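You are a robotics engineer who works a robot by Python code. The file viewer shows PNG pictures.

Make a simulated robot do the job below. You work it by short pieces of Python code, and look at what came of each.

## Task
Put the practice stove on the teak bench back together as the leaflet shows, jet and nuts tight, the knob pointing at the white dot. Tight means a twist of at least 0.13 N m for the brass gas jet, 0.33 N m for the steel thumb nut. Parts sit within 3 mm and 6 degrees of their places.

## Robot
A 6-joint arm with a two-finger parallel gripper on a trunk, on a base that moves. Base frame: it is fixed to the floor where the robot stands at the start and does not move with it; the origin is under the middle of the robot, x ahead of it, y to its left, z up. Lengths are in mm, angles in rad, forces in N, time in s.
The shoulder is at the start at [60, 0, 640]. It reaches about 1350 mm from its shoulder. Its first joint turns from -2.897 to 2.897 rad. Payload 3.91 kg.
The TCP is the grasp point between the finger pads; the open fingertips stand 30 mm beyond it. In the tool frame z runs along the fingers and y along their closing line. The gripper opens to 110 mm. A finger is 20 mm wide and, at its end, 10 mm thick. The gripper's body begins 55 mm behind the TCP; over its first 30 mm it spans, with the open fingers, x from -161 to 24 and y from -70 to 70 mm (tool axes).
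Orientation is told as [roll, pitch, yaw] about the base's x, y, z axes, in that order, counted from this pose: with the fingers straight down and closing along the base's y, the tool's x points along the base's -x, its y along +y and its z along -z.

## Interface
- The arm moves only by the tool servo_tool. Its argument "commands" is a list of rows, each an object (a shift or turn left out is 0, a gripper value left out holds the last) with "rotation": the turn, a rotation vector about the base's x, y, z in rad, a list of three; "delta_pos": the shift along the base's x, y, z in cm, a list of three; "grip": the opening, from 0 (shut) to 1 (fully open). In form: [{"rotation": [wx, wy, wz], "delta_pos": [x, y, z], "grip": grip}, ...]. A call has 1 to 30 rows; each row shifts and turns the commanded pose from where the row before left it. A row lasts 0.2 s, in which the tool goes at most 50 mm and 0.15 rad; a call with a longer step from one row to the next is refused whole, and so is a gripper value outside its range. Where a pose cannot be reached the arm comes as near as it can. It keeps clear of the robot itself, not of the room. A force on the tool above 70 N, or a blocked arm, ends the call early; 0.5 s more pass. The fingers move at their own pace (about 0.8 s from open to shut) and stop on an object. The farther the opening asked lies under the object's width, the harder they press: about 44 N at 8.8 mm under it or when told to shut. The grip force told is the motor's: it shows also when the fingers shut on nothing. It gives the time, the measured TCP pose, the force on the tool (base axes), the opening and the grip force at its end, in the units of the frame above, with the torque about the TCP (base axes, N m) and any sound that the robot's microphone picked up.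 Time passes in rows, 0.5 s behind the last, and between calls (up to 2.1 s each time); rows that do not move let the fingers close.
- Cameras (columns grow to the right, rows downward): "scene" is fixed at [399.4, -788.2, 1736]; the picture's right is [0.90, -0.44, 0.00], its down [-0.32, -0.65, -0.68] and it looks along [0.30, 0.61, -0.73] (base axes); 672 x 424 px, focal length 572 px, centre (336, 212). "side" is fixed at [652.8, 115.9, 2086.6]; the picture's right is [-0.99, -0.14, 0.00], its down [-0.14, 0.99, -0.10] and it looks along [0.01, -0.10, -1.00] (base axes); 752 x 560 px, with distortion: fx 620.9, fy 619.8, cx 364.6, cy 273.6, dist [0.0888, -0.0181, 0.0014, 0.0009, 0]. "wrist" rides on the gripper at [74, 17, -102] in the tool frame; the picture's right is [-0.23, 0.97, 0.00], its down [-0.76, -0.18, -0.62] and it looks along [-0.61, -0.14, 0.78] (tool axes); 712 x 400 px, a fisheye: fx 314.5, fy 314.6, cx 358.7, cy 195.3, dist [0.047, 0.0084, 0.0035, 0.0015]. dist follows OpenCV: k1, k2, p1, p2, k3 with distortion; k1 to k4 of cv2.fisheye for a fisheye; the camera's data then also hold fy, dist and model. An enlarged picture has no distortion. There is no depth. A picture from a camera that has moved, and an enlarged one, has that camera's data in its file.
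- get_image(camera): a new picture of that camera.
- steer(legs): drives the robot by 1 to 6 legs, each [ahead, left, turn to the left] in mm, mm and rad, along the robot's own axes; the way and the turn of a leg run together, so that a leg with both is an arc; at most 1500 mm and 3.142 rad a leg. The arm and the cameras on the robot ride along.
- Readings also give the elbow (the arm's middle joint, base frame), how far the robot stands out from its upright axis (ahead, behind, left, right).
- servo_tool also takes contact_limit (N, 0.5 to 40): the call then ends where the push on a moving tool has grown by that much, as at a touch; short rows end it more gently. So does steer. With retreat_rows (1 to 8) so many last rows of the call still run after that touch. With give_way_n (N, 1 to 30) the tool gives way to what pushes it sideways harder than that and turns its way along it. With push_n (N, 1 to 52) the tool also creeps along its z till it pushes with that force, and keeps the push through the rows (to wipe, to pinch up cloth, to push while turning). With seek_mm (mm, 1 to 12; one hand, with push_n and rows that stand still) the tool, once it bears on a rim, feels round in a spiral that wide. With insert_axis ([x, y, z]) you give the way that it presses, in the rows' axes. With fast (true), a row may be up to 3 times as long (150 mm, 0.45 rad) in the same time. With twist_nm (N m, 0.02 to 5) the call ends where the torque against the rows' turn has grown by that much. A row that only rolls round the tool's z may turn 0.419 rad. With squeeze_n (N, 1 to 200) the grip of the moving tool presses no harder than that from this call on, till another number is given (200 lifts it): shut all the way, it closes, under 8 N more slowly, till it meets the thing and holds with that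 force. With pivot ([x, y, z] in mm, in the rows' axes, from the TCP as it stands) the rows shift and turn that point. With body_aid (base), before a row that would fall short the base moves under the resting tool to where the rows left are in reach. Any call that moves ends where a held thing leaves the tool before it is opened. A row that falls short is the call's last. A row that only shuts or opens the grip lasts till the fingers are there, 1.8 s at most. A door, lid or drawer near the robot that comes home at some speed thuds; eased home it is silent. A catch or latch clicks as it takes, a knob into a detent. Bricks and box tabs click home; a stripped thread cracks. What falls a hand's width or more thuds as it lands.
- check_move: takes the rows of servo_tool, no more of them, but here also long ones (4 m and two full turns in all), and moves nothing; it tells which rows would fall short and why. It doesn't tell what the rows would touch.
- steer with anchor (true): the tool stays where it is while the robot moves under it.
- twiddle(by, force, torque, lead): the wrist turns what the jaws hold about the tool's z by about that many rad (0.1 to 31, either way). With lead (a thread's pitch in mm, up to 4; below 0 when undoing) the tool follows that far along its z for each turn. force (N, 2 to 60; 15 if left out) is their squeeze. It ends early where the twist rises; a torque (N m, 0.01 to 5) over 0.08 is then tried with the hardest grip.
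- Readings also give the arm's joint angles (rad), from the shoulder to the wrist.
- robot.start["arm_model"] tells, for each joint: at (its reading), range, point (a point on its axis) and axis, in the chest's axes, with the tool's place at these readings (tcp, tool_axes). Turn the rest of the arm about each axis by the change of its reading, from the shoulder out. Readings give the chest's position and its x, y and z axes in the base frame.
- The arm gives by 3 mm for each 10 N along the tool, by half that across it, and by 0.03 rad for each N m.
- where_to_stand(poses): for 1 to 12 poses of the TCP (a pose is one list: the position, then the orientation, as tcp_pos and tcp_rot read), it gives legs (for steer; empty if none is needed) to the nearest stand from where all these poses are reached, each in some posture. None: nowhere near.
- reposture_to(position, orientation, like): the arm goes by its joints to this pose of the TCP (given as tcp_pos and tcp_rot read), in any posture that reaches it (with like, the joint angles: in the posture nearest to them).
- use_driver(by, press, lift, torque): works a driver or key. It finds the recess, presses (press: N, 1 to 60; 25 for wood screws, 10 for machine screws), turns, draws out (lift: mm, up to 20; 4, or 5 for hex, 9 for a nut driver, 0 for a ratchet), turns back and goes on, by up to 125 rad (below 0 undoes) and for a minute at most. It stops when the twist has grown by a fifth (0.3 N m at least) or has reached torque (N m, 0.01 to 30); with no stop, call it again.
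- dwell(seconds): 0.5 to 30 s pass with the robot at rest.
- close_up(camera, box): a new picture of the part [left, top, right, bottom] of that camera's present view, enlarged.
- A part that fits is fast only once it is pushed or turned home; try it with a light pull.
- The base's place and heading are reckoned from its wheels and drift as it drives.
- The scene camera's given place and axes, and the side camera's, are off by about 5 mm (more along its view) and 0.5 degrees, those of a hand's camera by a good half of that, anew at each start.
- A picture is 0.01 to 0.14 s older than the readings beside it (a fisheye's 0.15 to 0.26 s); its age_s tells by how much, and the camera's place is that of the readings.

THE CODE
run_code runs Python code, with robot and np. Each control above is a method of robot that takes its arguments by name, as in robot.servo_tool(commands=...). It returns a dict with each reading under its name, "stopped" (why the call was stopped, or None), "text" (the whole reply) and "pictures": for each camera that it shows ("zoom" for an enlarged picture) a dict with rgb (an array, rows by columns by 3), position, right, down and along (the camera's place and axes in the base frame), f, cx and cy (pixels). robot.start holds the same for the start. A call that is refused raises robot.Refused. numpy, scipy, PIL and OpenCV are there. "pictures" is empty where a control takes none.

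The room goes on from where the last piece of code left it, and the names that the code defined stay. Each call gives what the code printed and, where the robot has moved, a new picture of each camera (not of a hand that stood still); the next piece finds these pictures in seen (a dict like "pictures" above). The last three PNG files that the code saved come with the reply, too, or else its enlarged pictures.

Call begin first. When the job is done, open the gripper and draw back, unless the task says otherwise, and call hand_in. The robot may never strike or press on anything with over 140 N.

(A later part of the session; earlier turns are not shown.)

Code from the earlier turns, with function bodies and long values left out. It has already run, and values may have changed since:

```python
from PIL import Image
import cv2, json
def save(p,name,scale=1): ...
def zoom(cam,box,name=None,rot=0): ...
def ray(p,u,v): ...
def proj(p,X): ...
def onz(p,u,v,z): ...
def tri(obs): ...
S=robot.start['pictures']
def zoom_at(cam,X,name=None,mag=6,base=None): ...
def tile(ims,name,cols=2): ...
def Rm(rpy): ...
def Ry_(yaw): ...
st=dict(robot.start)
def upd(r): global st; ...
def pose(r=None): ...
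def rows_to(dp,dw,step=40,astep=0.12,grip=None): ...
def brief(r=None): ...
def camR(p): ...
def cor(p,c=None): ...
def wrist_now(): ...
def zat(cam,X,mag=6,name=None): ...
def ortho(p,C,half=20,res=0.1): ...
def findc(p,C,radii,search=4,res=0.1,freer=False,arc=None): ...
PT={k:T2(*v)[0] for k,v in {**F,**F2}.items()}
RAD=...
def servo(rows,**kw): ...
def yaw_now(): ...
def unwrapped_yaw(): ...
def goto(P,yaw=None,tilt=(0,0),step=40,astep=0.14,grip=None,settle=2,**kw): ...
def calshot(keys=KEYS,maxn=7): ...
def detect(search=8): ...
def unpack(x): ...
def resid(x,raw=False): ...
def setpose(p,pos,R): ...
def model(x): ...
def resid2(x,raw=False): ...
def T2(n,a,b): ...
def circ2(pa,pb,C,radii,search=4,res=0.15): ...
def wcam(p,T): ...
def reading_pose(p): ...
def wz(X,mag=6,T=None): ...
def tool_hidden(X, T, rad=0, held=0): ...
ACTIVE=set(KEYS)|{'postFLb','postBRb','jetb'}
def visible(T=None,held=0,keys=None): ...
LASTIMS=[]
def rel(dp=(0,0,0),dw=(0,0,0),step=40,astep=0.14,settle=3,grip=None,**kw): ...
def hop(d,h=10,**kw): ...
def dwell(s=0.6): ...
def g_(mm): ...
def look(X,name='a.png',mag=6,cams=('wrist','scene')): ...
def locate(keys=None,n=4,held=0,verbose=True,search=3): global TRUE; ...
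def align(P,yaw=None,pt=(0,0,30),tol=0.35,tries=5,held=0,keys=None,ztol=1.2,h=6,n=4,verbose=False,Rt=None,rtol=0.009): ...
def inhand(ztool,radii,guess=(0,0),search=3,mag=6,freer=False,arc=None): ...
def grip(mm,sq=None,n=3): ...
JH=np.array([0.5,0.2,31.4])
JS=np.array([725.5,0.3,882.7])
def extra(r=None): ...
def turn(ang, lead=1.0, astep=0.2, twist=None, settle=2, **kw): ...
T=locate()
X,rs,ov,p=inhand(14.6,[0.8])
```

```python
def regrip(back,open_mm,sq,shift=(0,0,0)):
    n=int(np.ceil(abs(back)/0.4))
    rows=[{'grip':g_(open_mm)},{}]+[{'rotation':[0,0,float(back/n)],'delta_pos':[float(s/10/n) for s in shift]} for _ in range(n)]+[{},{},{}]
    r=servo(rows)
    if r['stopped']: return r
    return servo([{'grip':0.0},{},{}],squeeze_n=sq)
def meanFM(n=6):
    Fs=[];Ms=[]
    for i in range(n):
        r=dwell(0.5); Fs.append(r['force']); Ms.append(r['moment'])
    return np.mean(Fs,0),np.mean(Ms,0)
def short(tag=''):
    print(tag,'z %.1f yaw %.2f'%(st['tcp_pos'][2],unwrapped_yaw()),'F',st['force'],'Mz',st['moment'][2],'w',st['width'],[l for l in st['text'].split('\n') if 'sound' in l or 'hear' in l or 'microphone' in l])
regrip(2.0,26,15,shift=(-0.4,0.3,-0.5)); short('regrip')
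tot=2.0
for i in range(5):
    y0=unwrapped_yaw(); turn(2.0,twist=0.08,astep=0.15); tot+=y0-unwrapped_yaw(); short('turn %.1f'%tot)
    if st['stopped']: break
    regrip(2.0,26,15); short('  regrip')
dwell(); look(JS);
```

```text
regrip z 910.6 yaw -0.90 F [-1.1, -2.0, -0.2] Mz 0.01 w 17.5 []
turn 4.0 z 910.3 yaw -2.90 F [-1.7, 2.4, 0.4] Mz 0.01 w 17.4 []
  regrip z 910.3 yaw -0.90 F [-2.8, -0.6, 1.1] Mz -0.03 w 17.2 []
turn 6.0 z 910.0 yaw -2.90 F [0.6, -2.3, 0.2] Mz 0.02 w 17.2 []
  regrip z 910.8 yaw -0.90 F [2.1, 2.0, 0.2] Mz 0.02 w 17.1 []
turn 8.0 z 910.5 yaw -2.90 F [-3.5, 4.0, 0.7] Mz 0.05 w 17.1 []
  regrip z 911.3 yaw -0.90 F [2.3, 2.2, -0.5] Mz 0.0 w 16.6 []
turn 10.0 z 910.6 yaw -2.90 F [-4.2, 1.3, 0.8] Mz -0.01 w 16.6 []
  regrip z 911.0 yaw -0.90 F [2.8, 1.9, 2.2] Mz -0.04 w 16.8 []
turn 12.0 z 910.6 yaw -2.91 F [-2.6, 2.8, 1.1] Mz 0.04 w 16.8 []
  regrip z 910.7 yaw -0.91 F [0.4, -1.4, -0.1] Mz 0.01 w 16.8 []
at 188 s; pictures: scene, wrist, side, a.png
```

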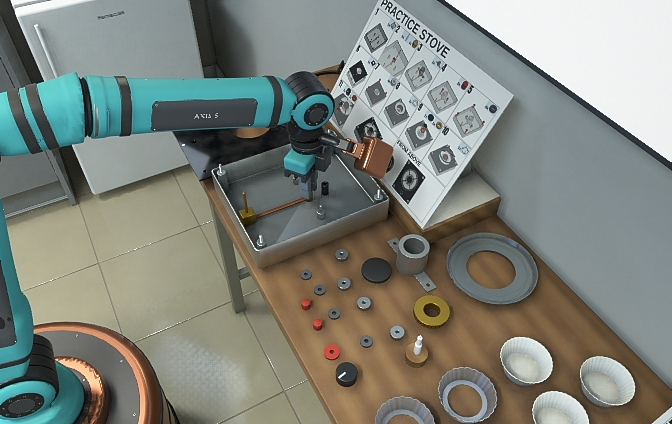

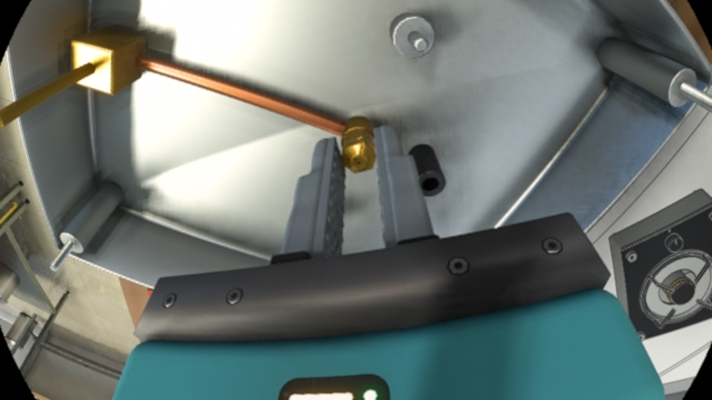

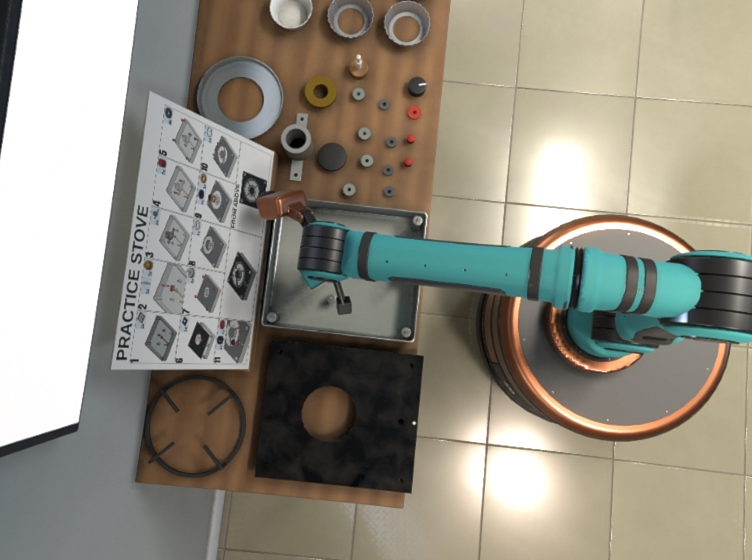

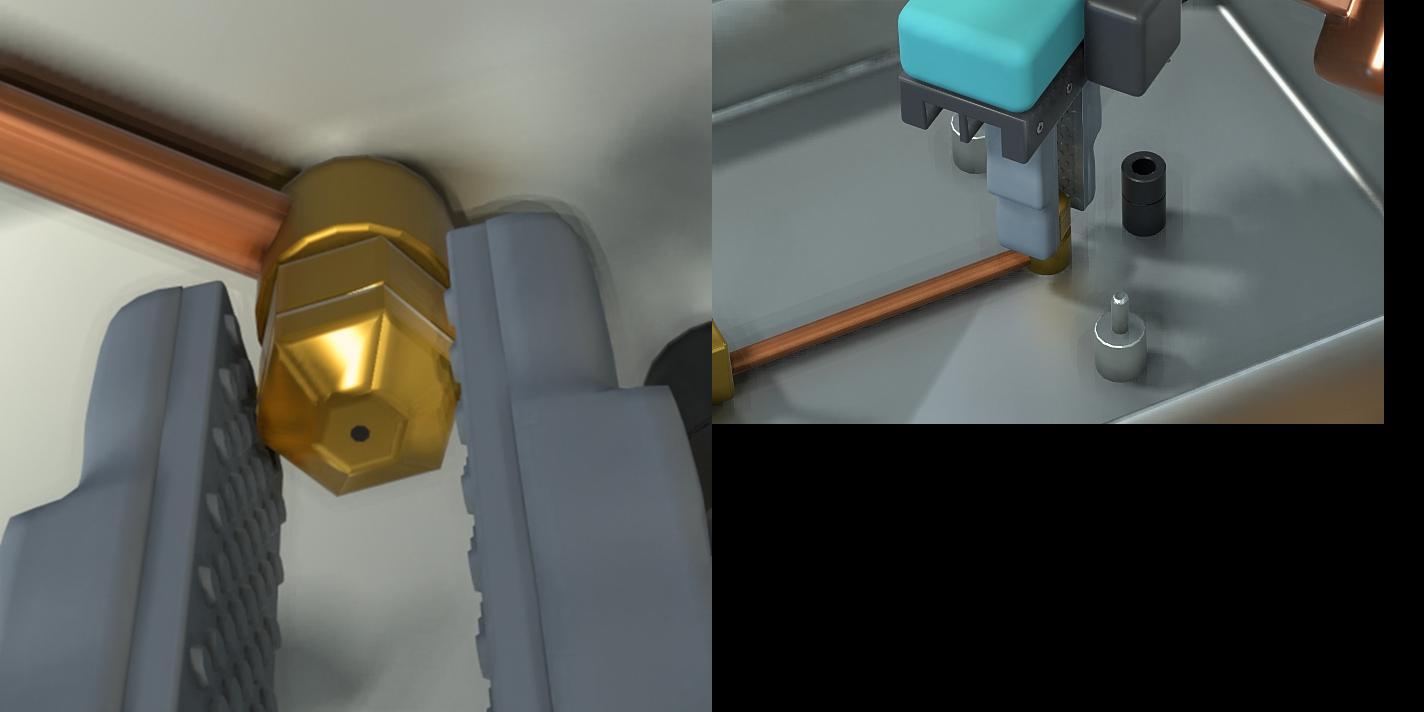

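```python
for i in range(12):
    y0=unwrapped_yaw(); turn(2.0,twist=0.08,astep=0.15); d=y0-unwrapped_yaw(); tot+=d; short('turn %.1f'%tot)
    if st['stopped']: break
    regrip(2.0,26,15,shift=(0,0,-1.5 if (i==0 or (i%3==0 and st['tcp_pos'][2]>908.5)) else 0)); short('  regrip')
extra(); print(meanFM()); look(JS);
```

```text
turn 14.0 z 910.7 yaw -2.91 F [-3.2, 0.4, -0.7] Mz 0.02 w 16.8 []
  regrip z 908.5 yaw -0.91 F [-1.9, 2.2, 0.3] Mz 0.01 w 17.3 []
turn 16.0 z 908.1 yaw -2.91 F [-3.2, 3.1, -0.9] Mz 0.04 w 16.8 []
  regrip z 908.5 yaw -0.91 F [1.7, 0.7, 0.7] Mz 0.01 w 17.1 []
turn 18.0 z 909.3 yaw -2.91 F [-6.2, 1.2, 0.2] Mz -0.01 w 17.1 []
  regrip z 908.8 yaw -0.91 F [-0.2, -1.9, 1.3] Mz -0.02 w 17.4 []
STOPPED: stopped in row 6: the torque grew by the amount asked; the commanded pose is now the measured one
turn 18.6 z 910.2 yaw -1.46 F [-0.1, 0.4, 0.0] Mz -0.09 w 17.5 []
   > stopped in row 6: the torque grew by the amount asked; the commanded pose is now the measured one
(array([-0.53,  0.7 ,  0.58]), array([ 0.02,  0.02, -0.04]))
at 216 s; pictures: scene, wrist, side, a.png
```

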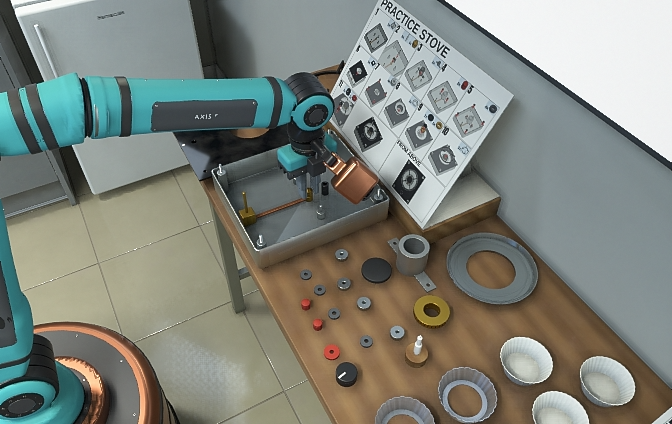

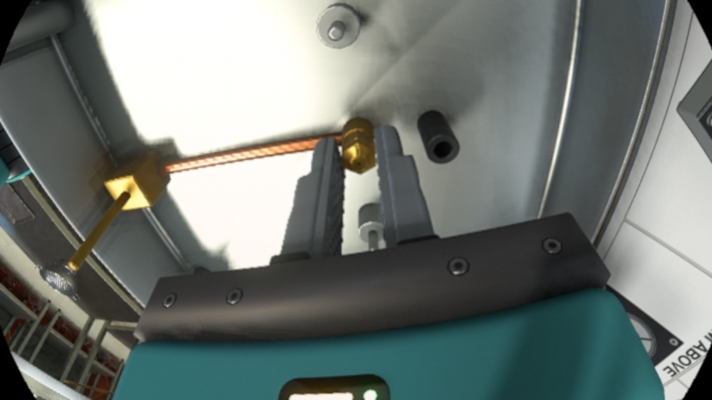

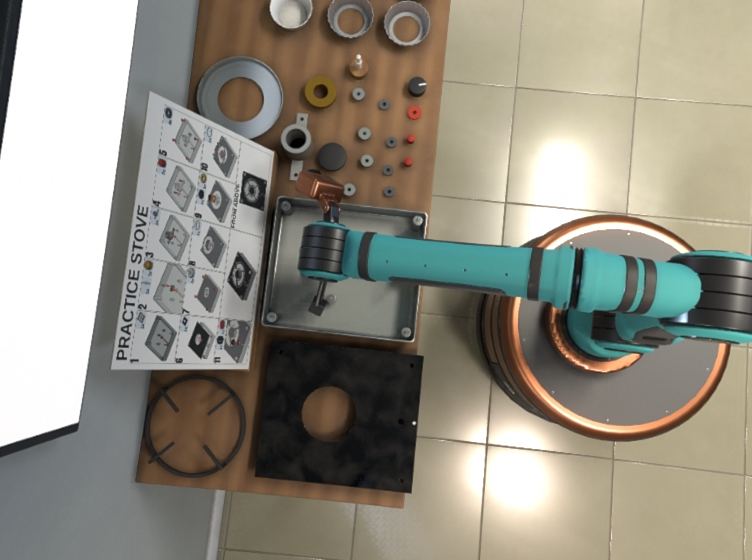

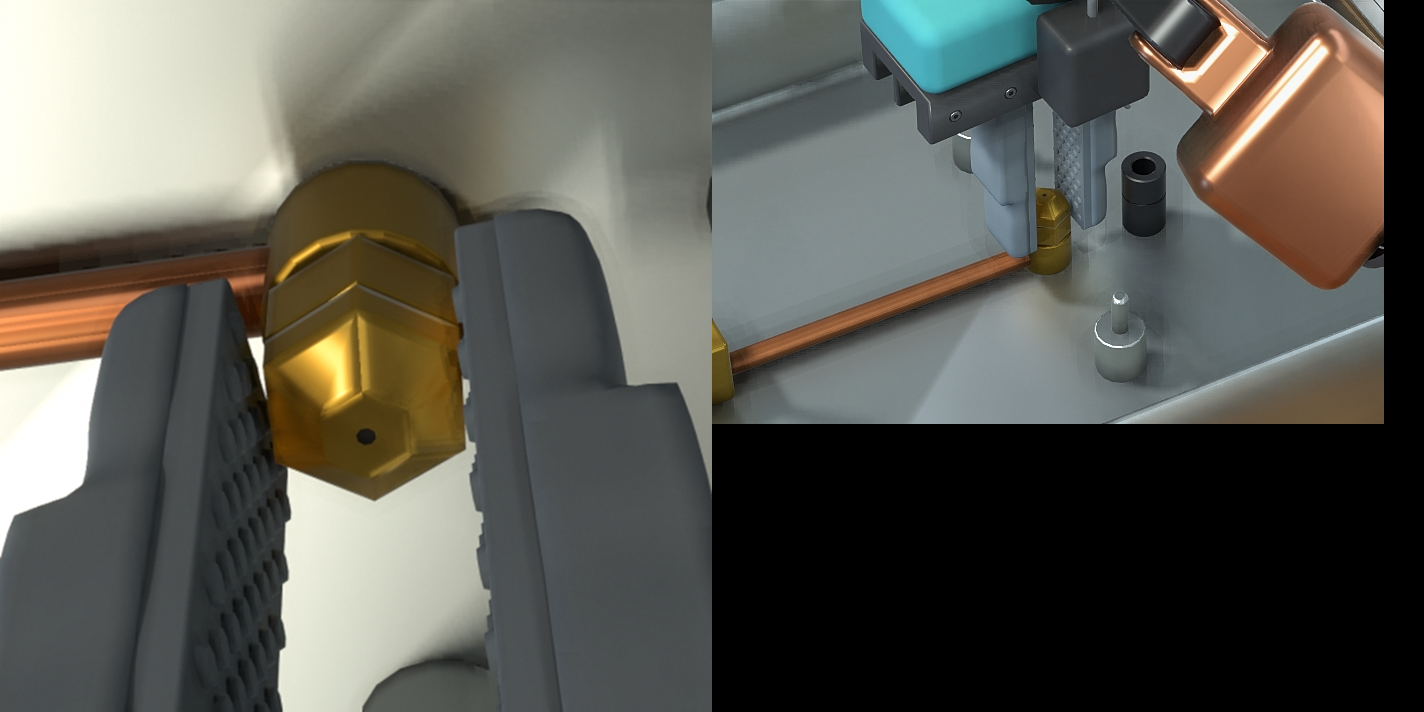

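```python
servo([{'grip':0.0},{},{},{}],squeeze_n=40); short('grip'); print(st['gripper_force'])
def tighten(goal,step=0.03,maxang=0.9,n=4):
    y0=unwrapped_yaw(); log=[]
    for i in range(int(maxang/step)):
        servo([{'rotation':[0,0,-step/2]},{'rotation':[0,0,-step/2]},{}]); m0=st['moment'][2]; ex=st['text']
        Fm,M=meanFM(n); log.append(M[2]); print('  ang %.3f  first %.2f Mz %.3f'%(y0-unwrapped_yaw(),m0,M[2]),Fm,st['width'])
        if 'crack' in ex or 'crack' in st['text']: print('CRACK'); break
        if M[2]>=goal: break
    return log
tighten(0.17,step=0.03,maxang=0.36); extra(); look(JS);
```

```text
grip z 910.2 yaw -1.46 F [1.9, 2.0, 0.4] Mz -0.02 w 16.6 []
38.6
  ang 0.027  first 0.13 Mz 0.115 [2.52 2.2  1.03] 16.6
  ang 0.058  first 0.14 Mz 0.073 [-1.77  3.67  1.12] 16.6
  ang 0.082  first 0.16 Mz 0.135 [2.22 1.35 1.  ] 16.6
  ang 0.117  first 0.20 Mz 0.043 [2.88 1.88 0.9 ] 16.7
  ang 0.151  first 0.17 Mz 0.100 [-2.62  3.38  0.72] 16.7
  ang 0.178  first 0.16 Mz 0.118 [-2.1   3.28  0.3 ] 16.7
  ang 0.212  first 0.16 Mz 0.107 [-2.58  3.43  0.57] 16.7
  ang 0.239  first 0.24 Mz 0.105 [-2.77  2.62  0.82] 16.7
  ang 0.262  first 0.20 Mz 0.175 [-2.27  2.9   0.85] 16.7
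   > mean force: [-2.23, 3.01, 0.69]
at 242 s; pictures: scene, wrist, side, a.png
```

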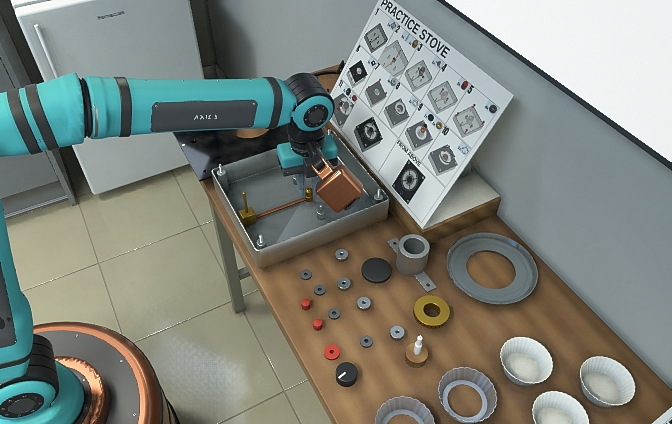

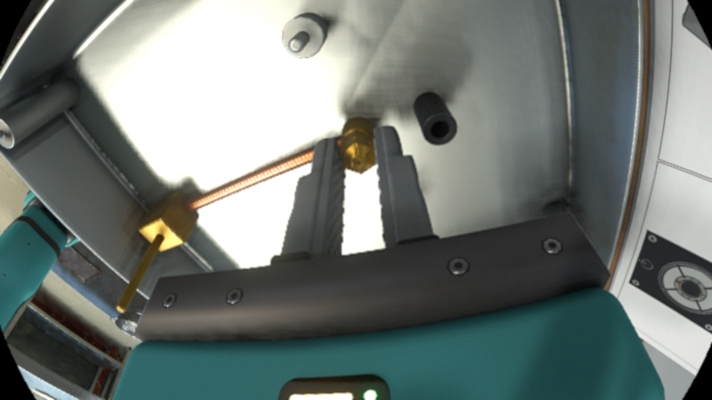

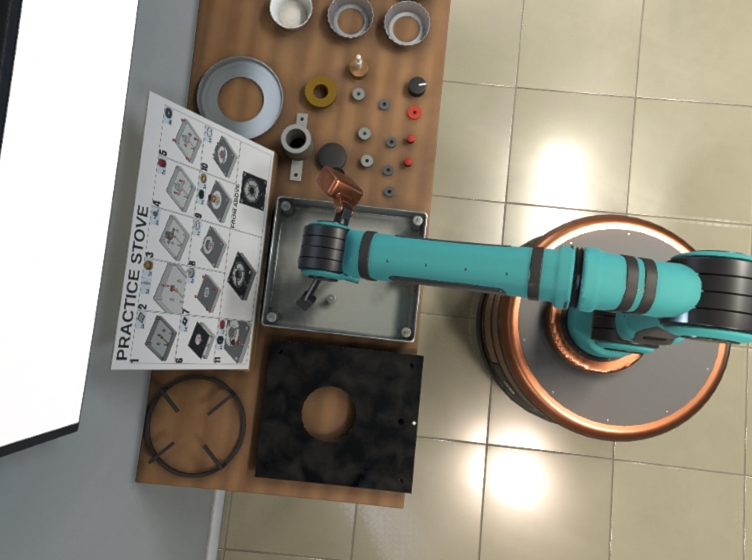

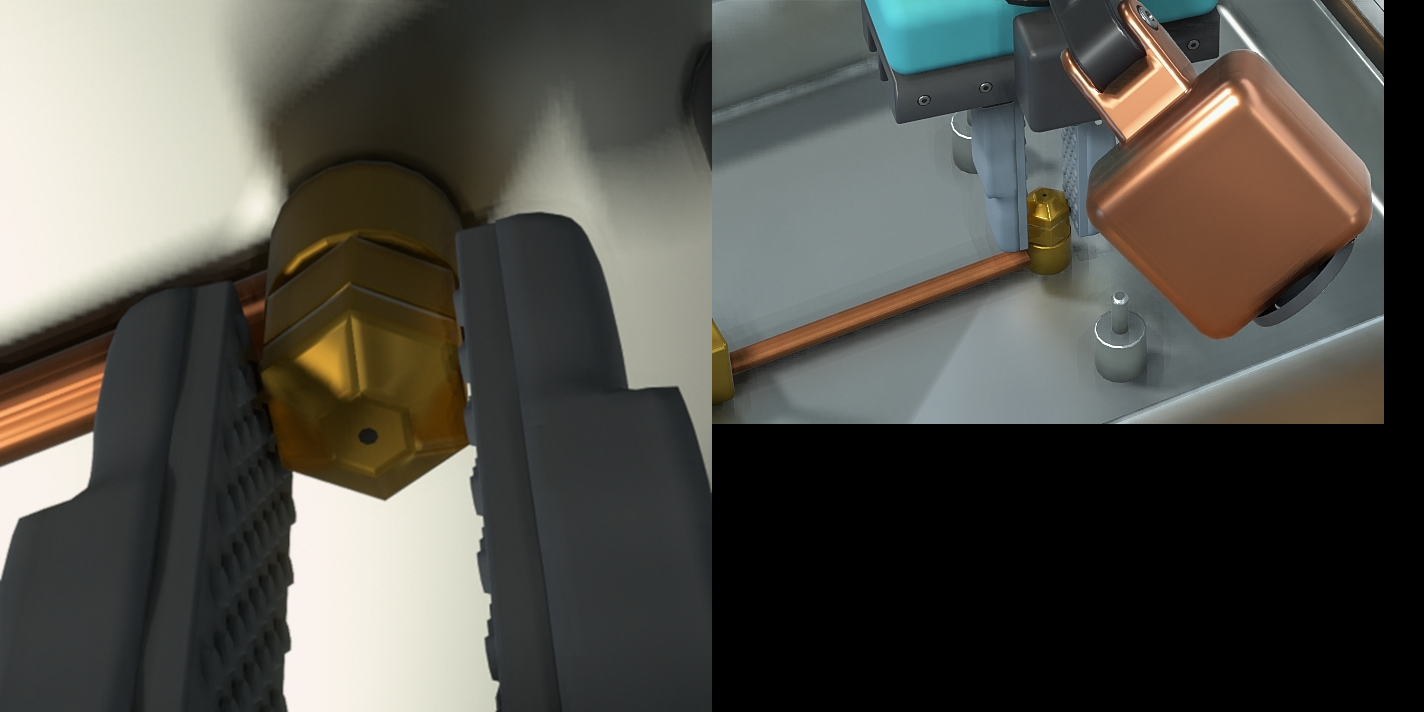

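```python
servo([{'grip':g_(30)},{},{}]); rel((0,0,110)); ACTIVE.discard('jetb')
def visible(T=None,held=0,keys=None):
    T=T or pose(); c=wcam(S['wrist'],T); out=[]
    for k in (keys or ACTIVE):
        uv=proj(c,PT[k]); v=PT[k]-c['position']; d=np.linalg.norm(v); m=max(RAD[k])/d*314*0.8+2
        if 25+m<uv[0]<690-m and m<uv[1]<330 and -v[2]/d>0.38 and not tool_hidden(PT[k],T,max(RAD[k])*0.7,held) and not tub_hidden(PT[k],c['position']): out.append((d,k))
    return [k for d,k in sorted(out)]
SA=np.arctan2(*(PT['postBRb']+PT['postBLb']-PT['postFRb']-PT['postFLb'])[[1,0]]); SC=(PT['postBRb']+PT['postBLb']+PT['postFRb']+PT['postFLb'])/4; print('stove angle',SA,SC)
EX=np.array([np.cos(SA),np.sin(SA),0]);EY=np.array([-np.sin(SA),np.cos(SA),0])
def tub_hidden(X,cp):
    s=np.linspace(0.03,1,200)[:,None]; L=X+(cp-X)*s; a=abs((L-SC)@EX); b=abs((L-SC)@EY); m=np.maximum(a-143,b-123)
    return bool(((abs(m)<4)&(L[:,2]<921)).any() and X[2]<910)
IG=np.array([736.7,-414.2,0])
goto([736.7,-414.2,1020],-1.57); goto([736.7,-414.2,960],-1.57)
print(visible())
T=align([736.7,-414.2,928],-1.57,tol=0.5,verbose=True,tries=3)
look([736.7,-414.2,885]);
```

```text
stove angle 0.029494003340307655 [703.12  -0.27 914.56]
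['n4', 'w4', 'rw']
locate ['n4', 'w4', 'rw'] P [ 737.14 -415.71  962.48] rpy(mrad) [    1.33    -2.31 -1566.62] d [-0.33 -0.45  0.63] maxres 0.30
  align err [-0.48  1.58 -4.48] rot [ 2.3   1.33 -3.39]
locate ['n4', 'w4', 'rw'] P [ 736.11 -413.81  957.21] rpy(mrad) [    0.38    -2.14 -1567.19] d [ 0.78 -1.04  0.1 ] maxres 0.16
  align err [ 0.58 -0.33  0.79] rot [ 2.14  0.39 -2.81]
locate ['n4', 'w4', 'rw'] P [ 736.81 -414.22  958.08] rpy(mrad) [    0.17    -3.54 -1567.48] d [-0.03 -0.32  0.43] maxres 0.30
  align err [-0.12  0.13 -0.08] rot [ 3.54  0.18 -2.52]
at 254 s; pictures: scene, wrist, side, a.png
```

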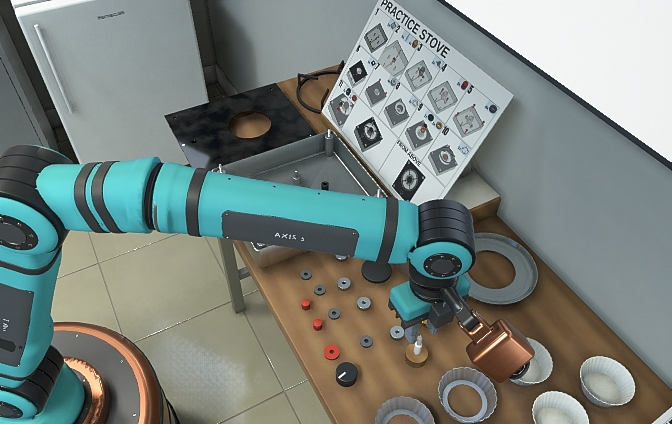

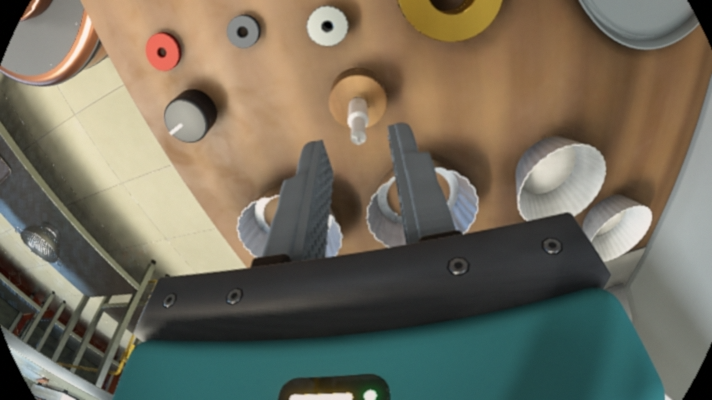

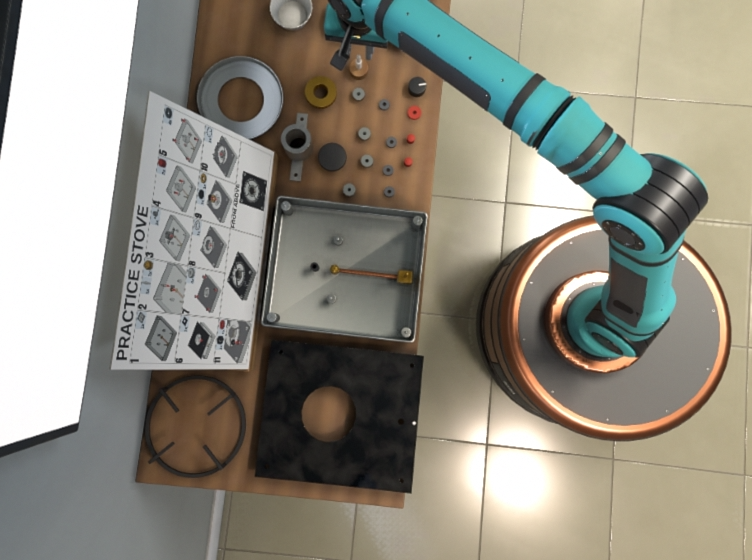

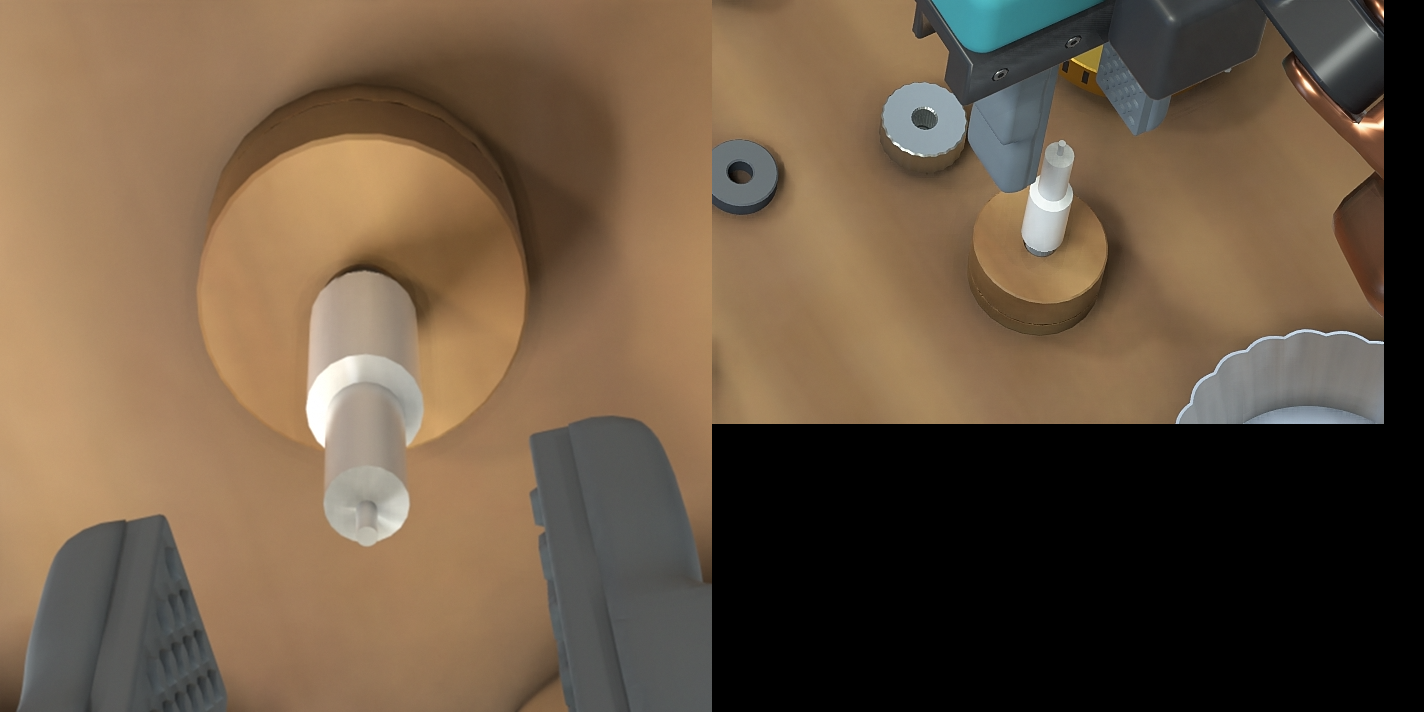

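```python
rel((0,0,876-928),step=5,contact_limit=4); brief()
RAD['holder']=[18.6]
T=locate(['n4']); print(T[1].T@(PT['igtop']-T[0]),T[1].T@(PT['igsh']-T[0]))
zt=T[0][2]
X,rs,ov,p=inhand(zt-914.9,[4.1],freer=True); print(X,rs)
grip(0,25,n=4); brief()
X1,rs,ov1,p=inhand(zt-914.9,[4.1],freer=True); print(X1,rs)
rel((0,0,6),step=1,contact_limit=12); brief(); extra()
look([736.7,-414.2,885]);
```

```text
t 256.9 p [ 736.3 -414.4  906.1] rot [0.0, -0.003, -1.567] F [-0.6, -0.7, 0.1] M [0.03, 0.0, -0.02] w 30.0 gf 0.0 stop None
locate ['n4'] P [ 736.22 -414.49  905.96] rpy(mrad) [   -0.15    -3.41 -1566.71] d [-0.12 -0.4   0.07] maxres 0.01
[ 0.16  0.38 -8.95] [ 0.39  0.49 10.52]
[ 0.6   0.71 -8.94] [3.94]
t 259.5 p [ 736.5 -414.5  905.7] rot [-0.003, 0.0, -1.568] F [-0.7, 0.4, -0.1] M [0.03, -0.01, 0.02] w 10.5 gf 22.0 stop None
[ 0.25  0.31 -8.94] [3.95]
t 261.5 p [ 737.  -414.3  911.7] rot [-0.003, 0.0, -1.568] F [0.0, 0.2, -0.1] M [-0.02, -0.01, 0.0] w 10.5 gf 21.5 stop None
   > mean force: [-0.09, -0.22, -0.09]
at 262 s; pictures: scene, wrist, side, a.png
```

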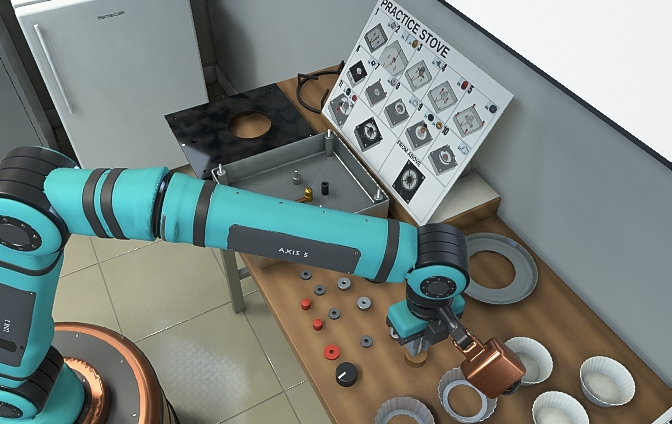

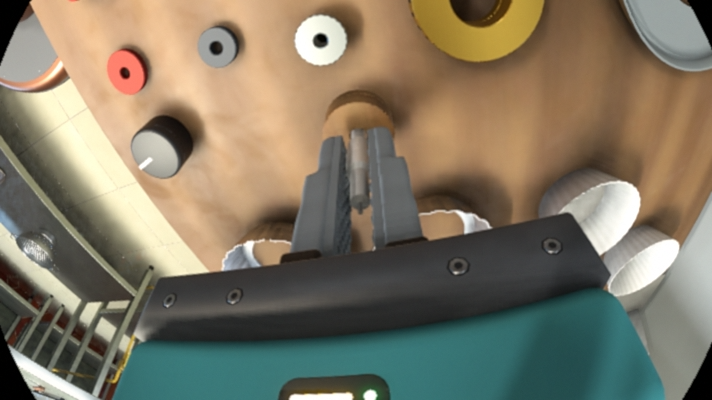

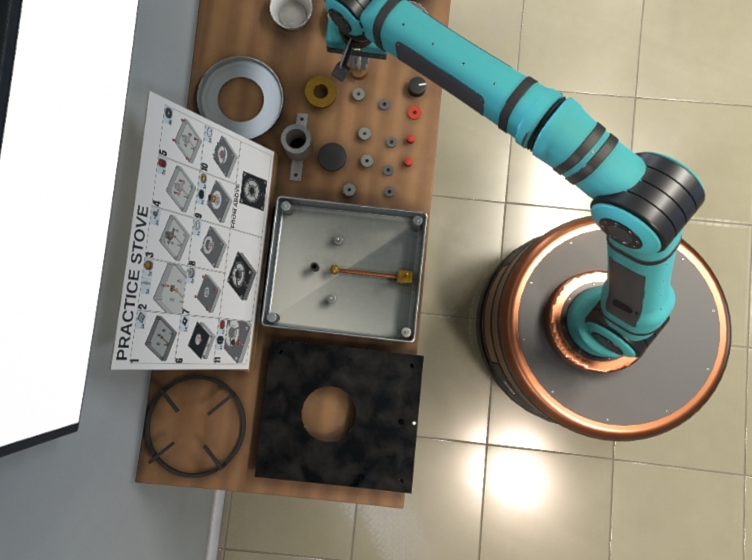

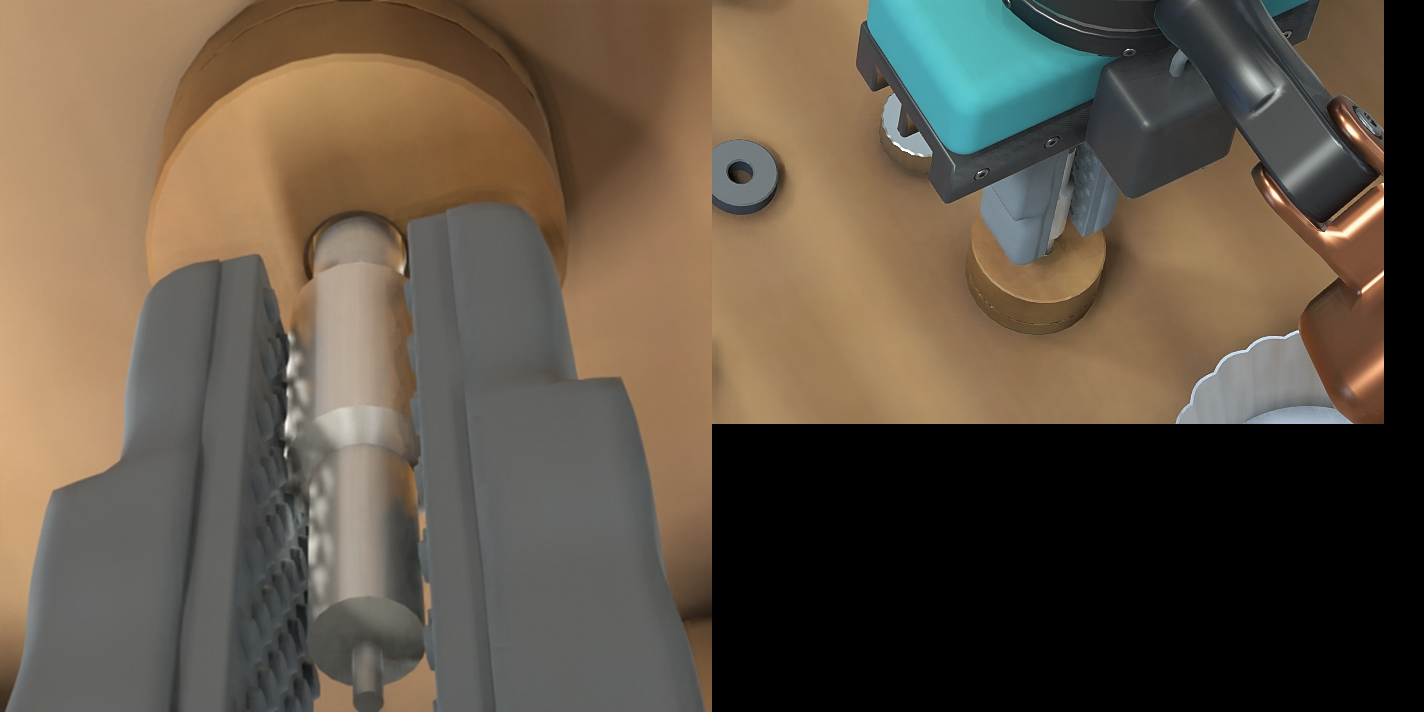

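```python
rel((0,0,20),step=2.5,contact_limit=10); rel((0,0,90)); 
SK=PT['socket'].copy()
goto([SK[0],SK[1],1020],-1.57); goto([SK[0],SK[1],965],-1.57)
T=locate(held=1)
X1,rs,ov1,p=inhand(-8.94,[3.95]); print(X1)
ps=look(T[0]+[0,0,-50],'a.png')
q=cor(ps[1]); im=ps[1]['rgb'].copy()
for z in (30,35,40,45,50,55):
    u,v=proj(q,T[0]+T[1]@np.array([0.25,0.3,z])); cv2.drawMarker(im,(int(u),int(v)),(255,0,0),cv2.MARKER_CROSS,5,1)
u,v=proj(q,T[0]+[0,0,-50]); Image.fromarray(im).crop((int(u-90),int(v-90),int(u+90),int(v+110))).resize((720,800),Image.LANCZOS).save('b.png')
```

```text
locate ['socket', 'studLb'] P [763.76  -0.77 966.74] rpy(mrad) [   -2.57     3.32 -1567.69] d [-0.67 -0.28  0.33] maxres 0.13
[ 0.27  0.19 -8.94]
at 270 s; pictures: scene, wrist, side, a.png, b.png
```

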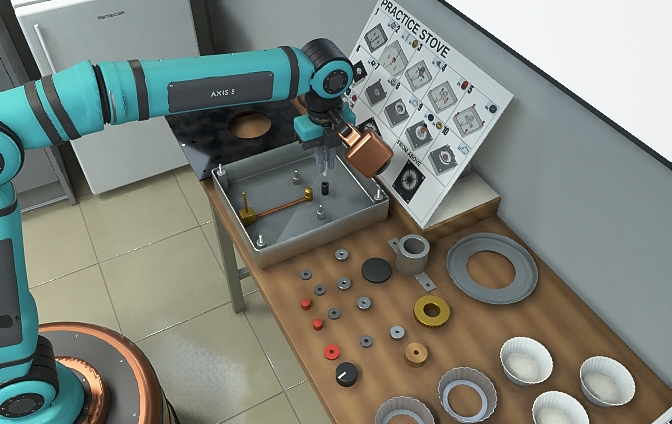

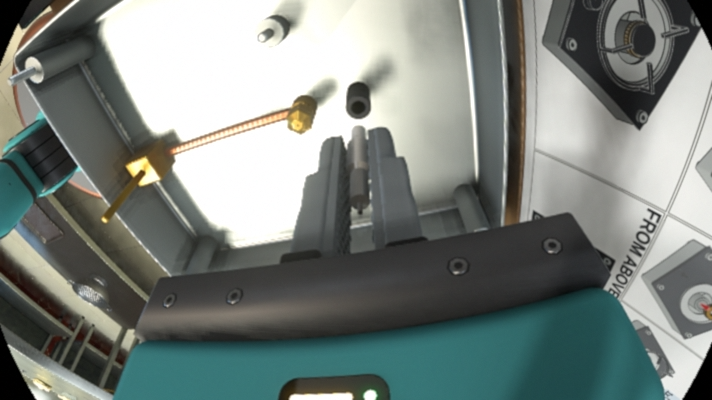

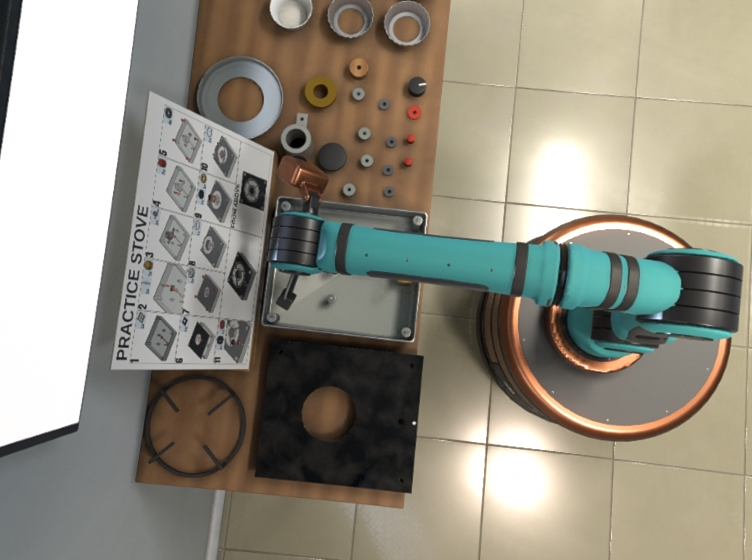

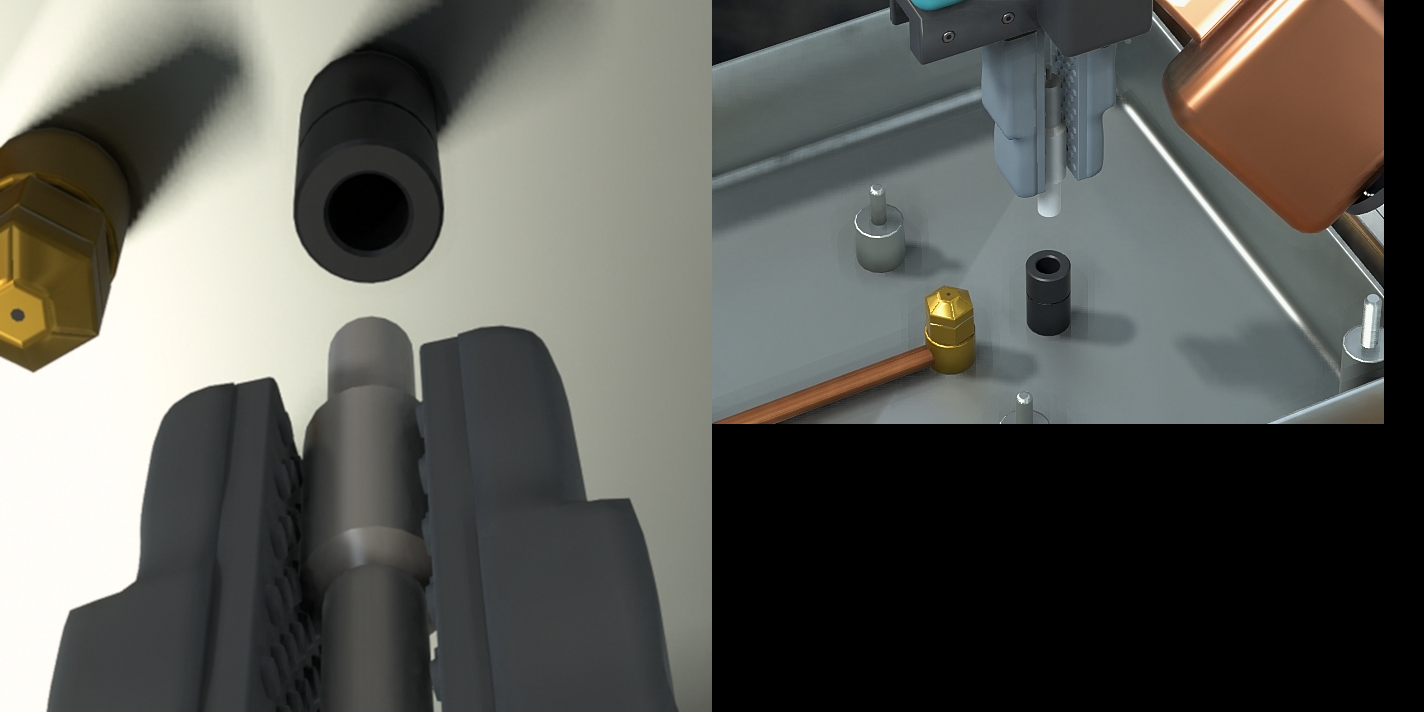

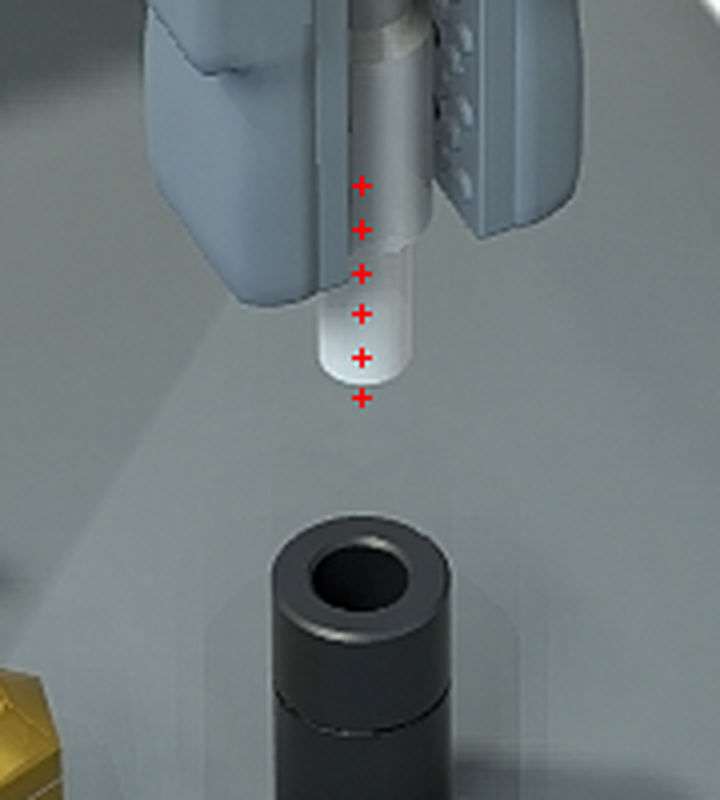

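```python
IH=np.array([0.25,0.25,50])
T=align(SK+[0,0,18],-1.57,pt=IH,held=1,keys=['socket','studLb'],tol=0.25,tries=7)
r=rel((0,0,-14),step=3); 
r=rel((0,0,-24),step=1,contact_limit=4); brief(); dwell(); extra()
print('pin bottom z',st['tcp_pos'][2]-50); look(SK);
```

```text
align err [  0.21   1.96 -10.73] rot [-3.31 -2.62 -2.29]
  align err [ 0.79 -0.56  0.03] rot [-3.19 -2.28 -1.83]
  align err [-0.43  0.51  0.39] rot [-1.75 -3.48 -1.53]
  align err [0.35 0.06 0.27] rot [-3.03 -4.16 -1.21]
  align err [ 0.51 -0.15 -0.11] rot [-3.03 -4.2  -1.16]
  align err [-0.26 -0.47 -0.31] rot [-2.59 -3.29 -1.87]
  align err [-0.31  0.63  0.5 ] rot [-2.97 -2.74 -1.98]
  align: not within tolerance
STOPPED: stopped in row 19: the force on the tool changed by as much as was asked; the commanded pose now lies on the row's line, as far along as the tool got
t 289.3 p [764.9   0.6 927.2] rot [-0.004, 0.002, -1.568] F [0.5, 0.1, 1.6] M [-0.01, 0.05, -0.01] w 10.5 gf 21.9 stop stopped in row 19: the force on the tool changed by as much as was asked; the commanded pose now lies on the row's line, as far along as the tool got
   > mean force: [-0.02, -1.15, 1.61]
pin bottom z 877.2
at 290 s; pictures: scene, wrist, side, a.png
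```

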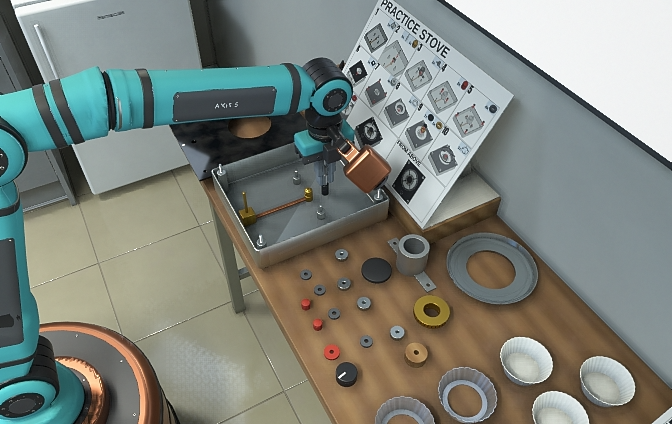

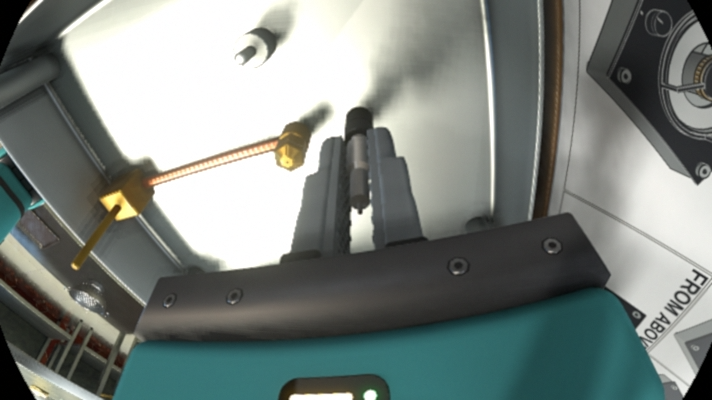

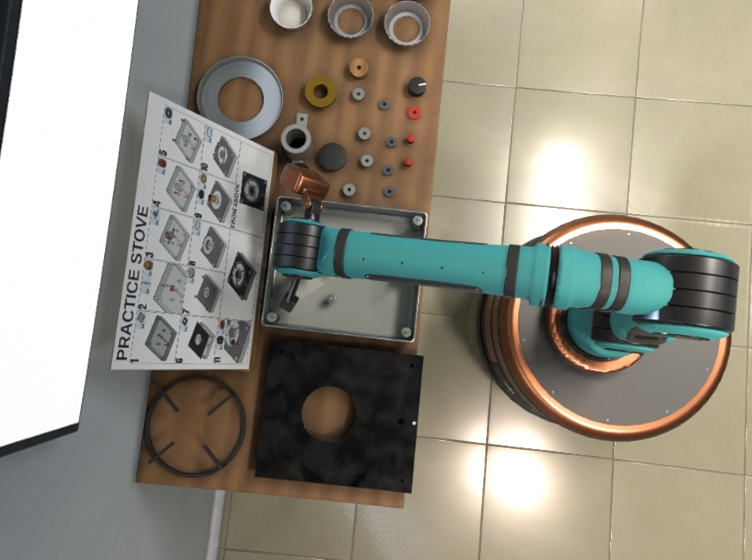

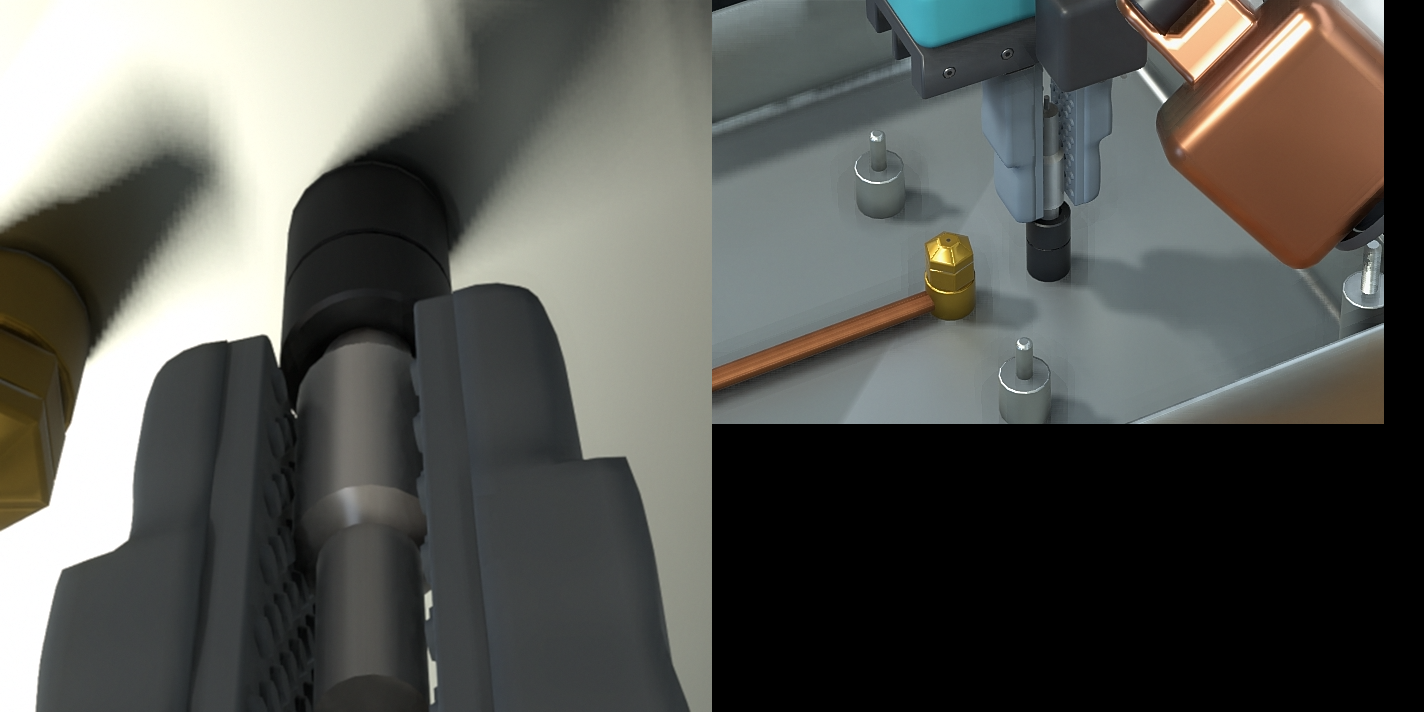

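```python
servo([{'grip':0.0},{},{}],squeeze_n=35)
for i in range(4):
    rel((0,0,-1),step=0.5,settle=3); brief(); extra()
    if st['force'][2]>13: break
X1,rs,ov1,p=inhand(-8.94,[3.95]); print(X1); T=locate(['studLb'])
look(SK);
```

```text
t 291.7 p [765.3   0.6 927.1] rot [-0.004, 0.002, -1.568] F [-0.4, -0.4, 3.0] M [-0.05, 0.03, 0.05] w 10.6 gf 31.3 stop None
   > mean force: [-0.03, -0.77, 3.0]
t 292.8 p [765.    0.4 927. ] rot [-0.002, 0.004, -1.568] F [0.2, 0.9, 5.1] M [0.01, -0.03, -0.02] w 10.6 gf 31.2 stop None
   > mean force: [1.11, 0.83, 5.26]
t 293.9 p [764.9   0.6 926.9] rot [-0.002, 0.002, -1.568] F [0.2, -1.1, 7.3] M [-0.01, 0.01, -0.03] w 10.6 gf 31.6 stop None
   > mean force: [-0.16, -0.88, 7.75]
t 295.0 p [764.8   0.6 927. ] rot [-0.002, 0.001, -1.568] F [1.6, 0.7, 10.9] M [-0.02, -0.07, 0.05] w 10.6 gf 31.9 stop None
   > mean force: [1.29, 1.25, 10.4]
   > heard: snap
[ 0.27  0.18 -8.94]
locate ['studLb'] P [764.08   1.49 927.42] rpy(mrad) [   -0.83     0.63 -1568.53] d [-0.28  0.15  0.07] maxres 0.01
at 296 s; pictures: scene, wrist, side, a.png
```

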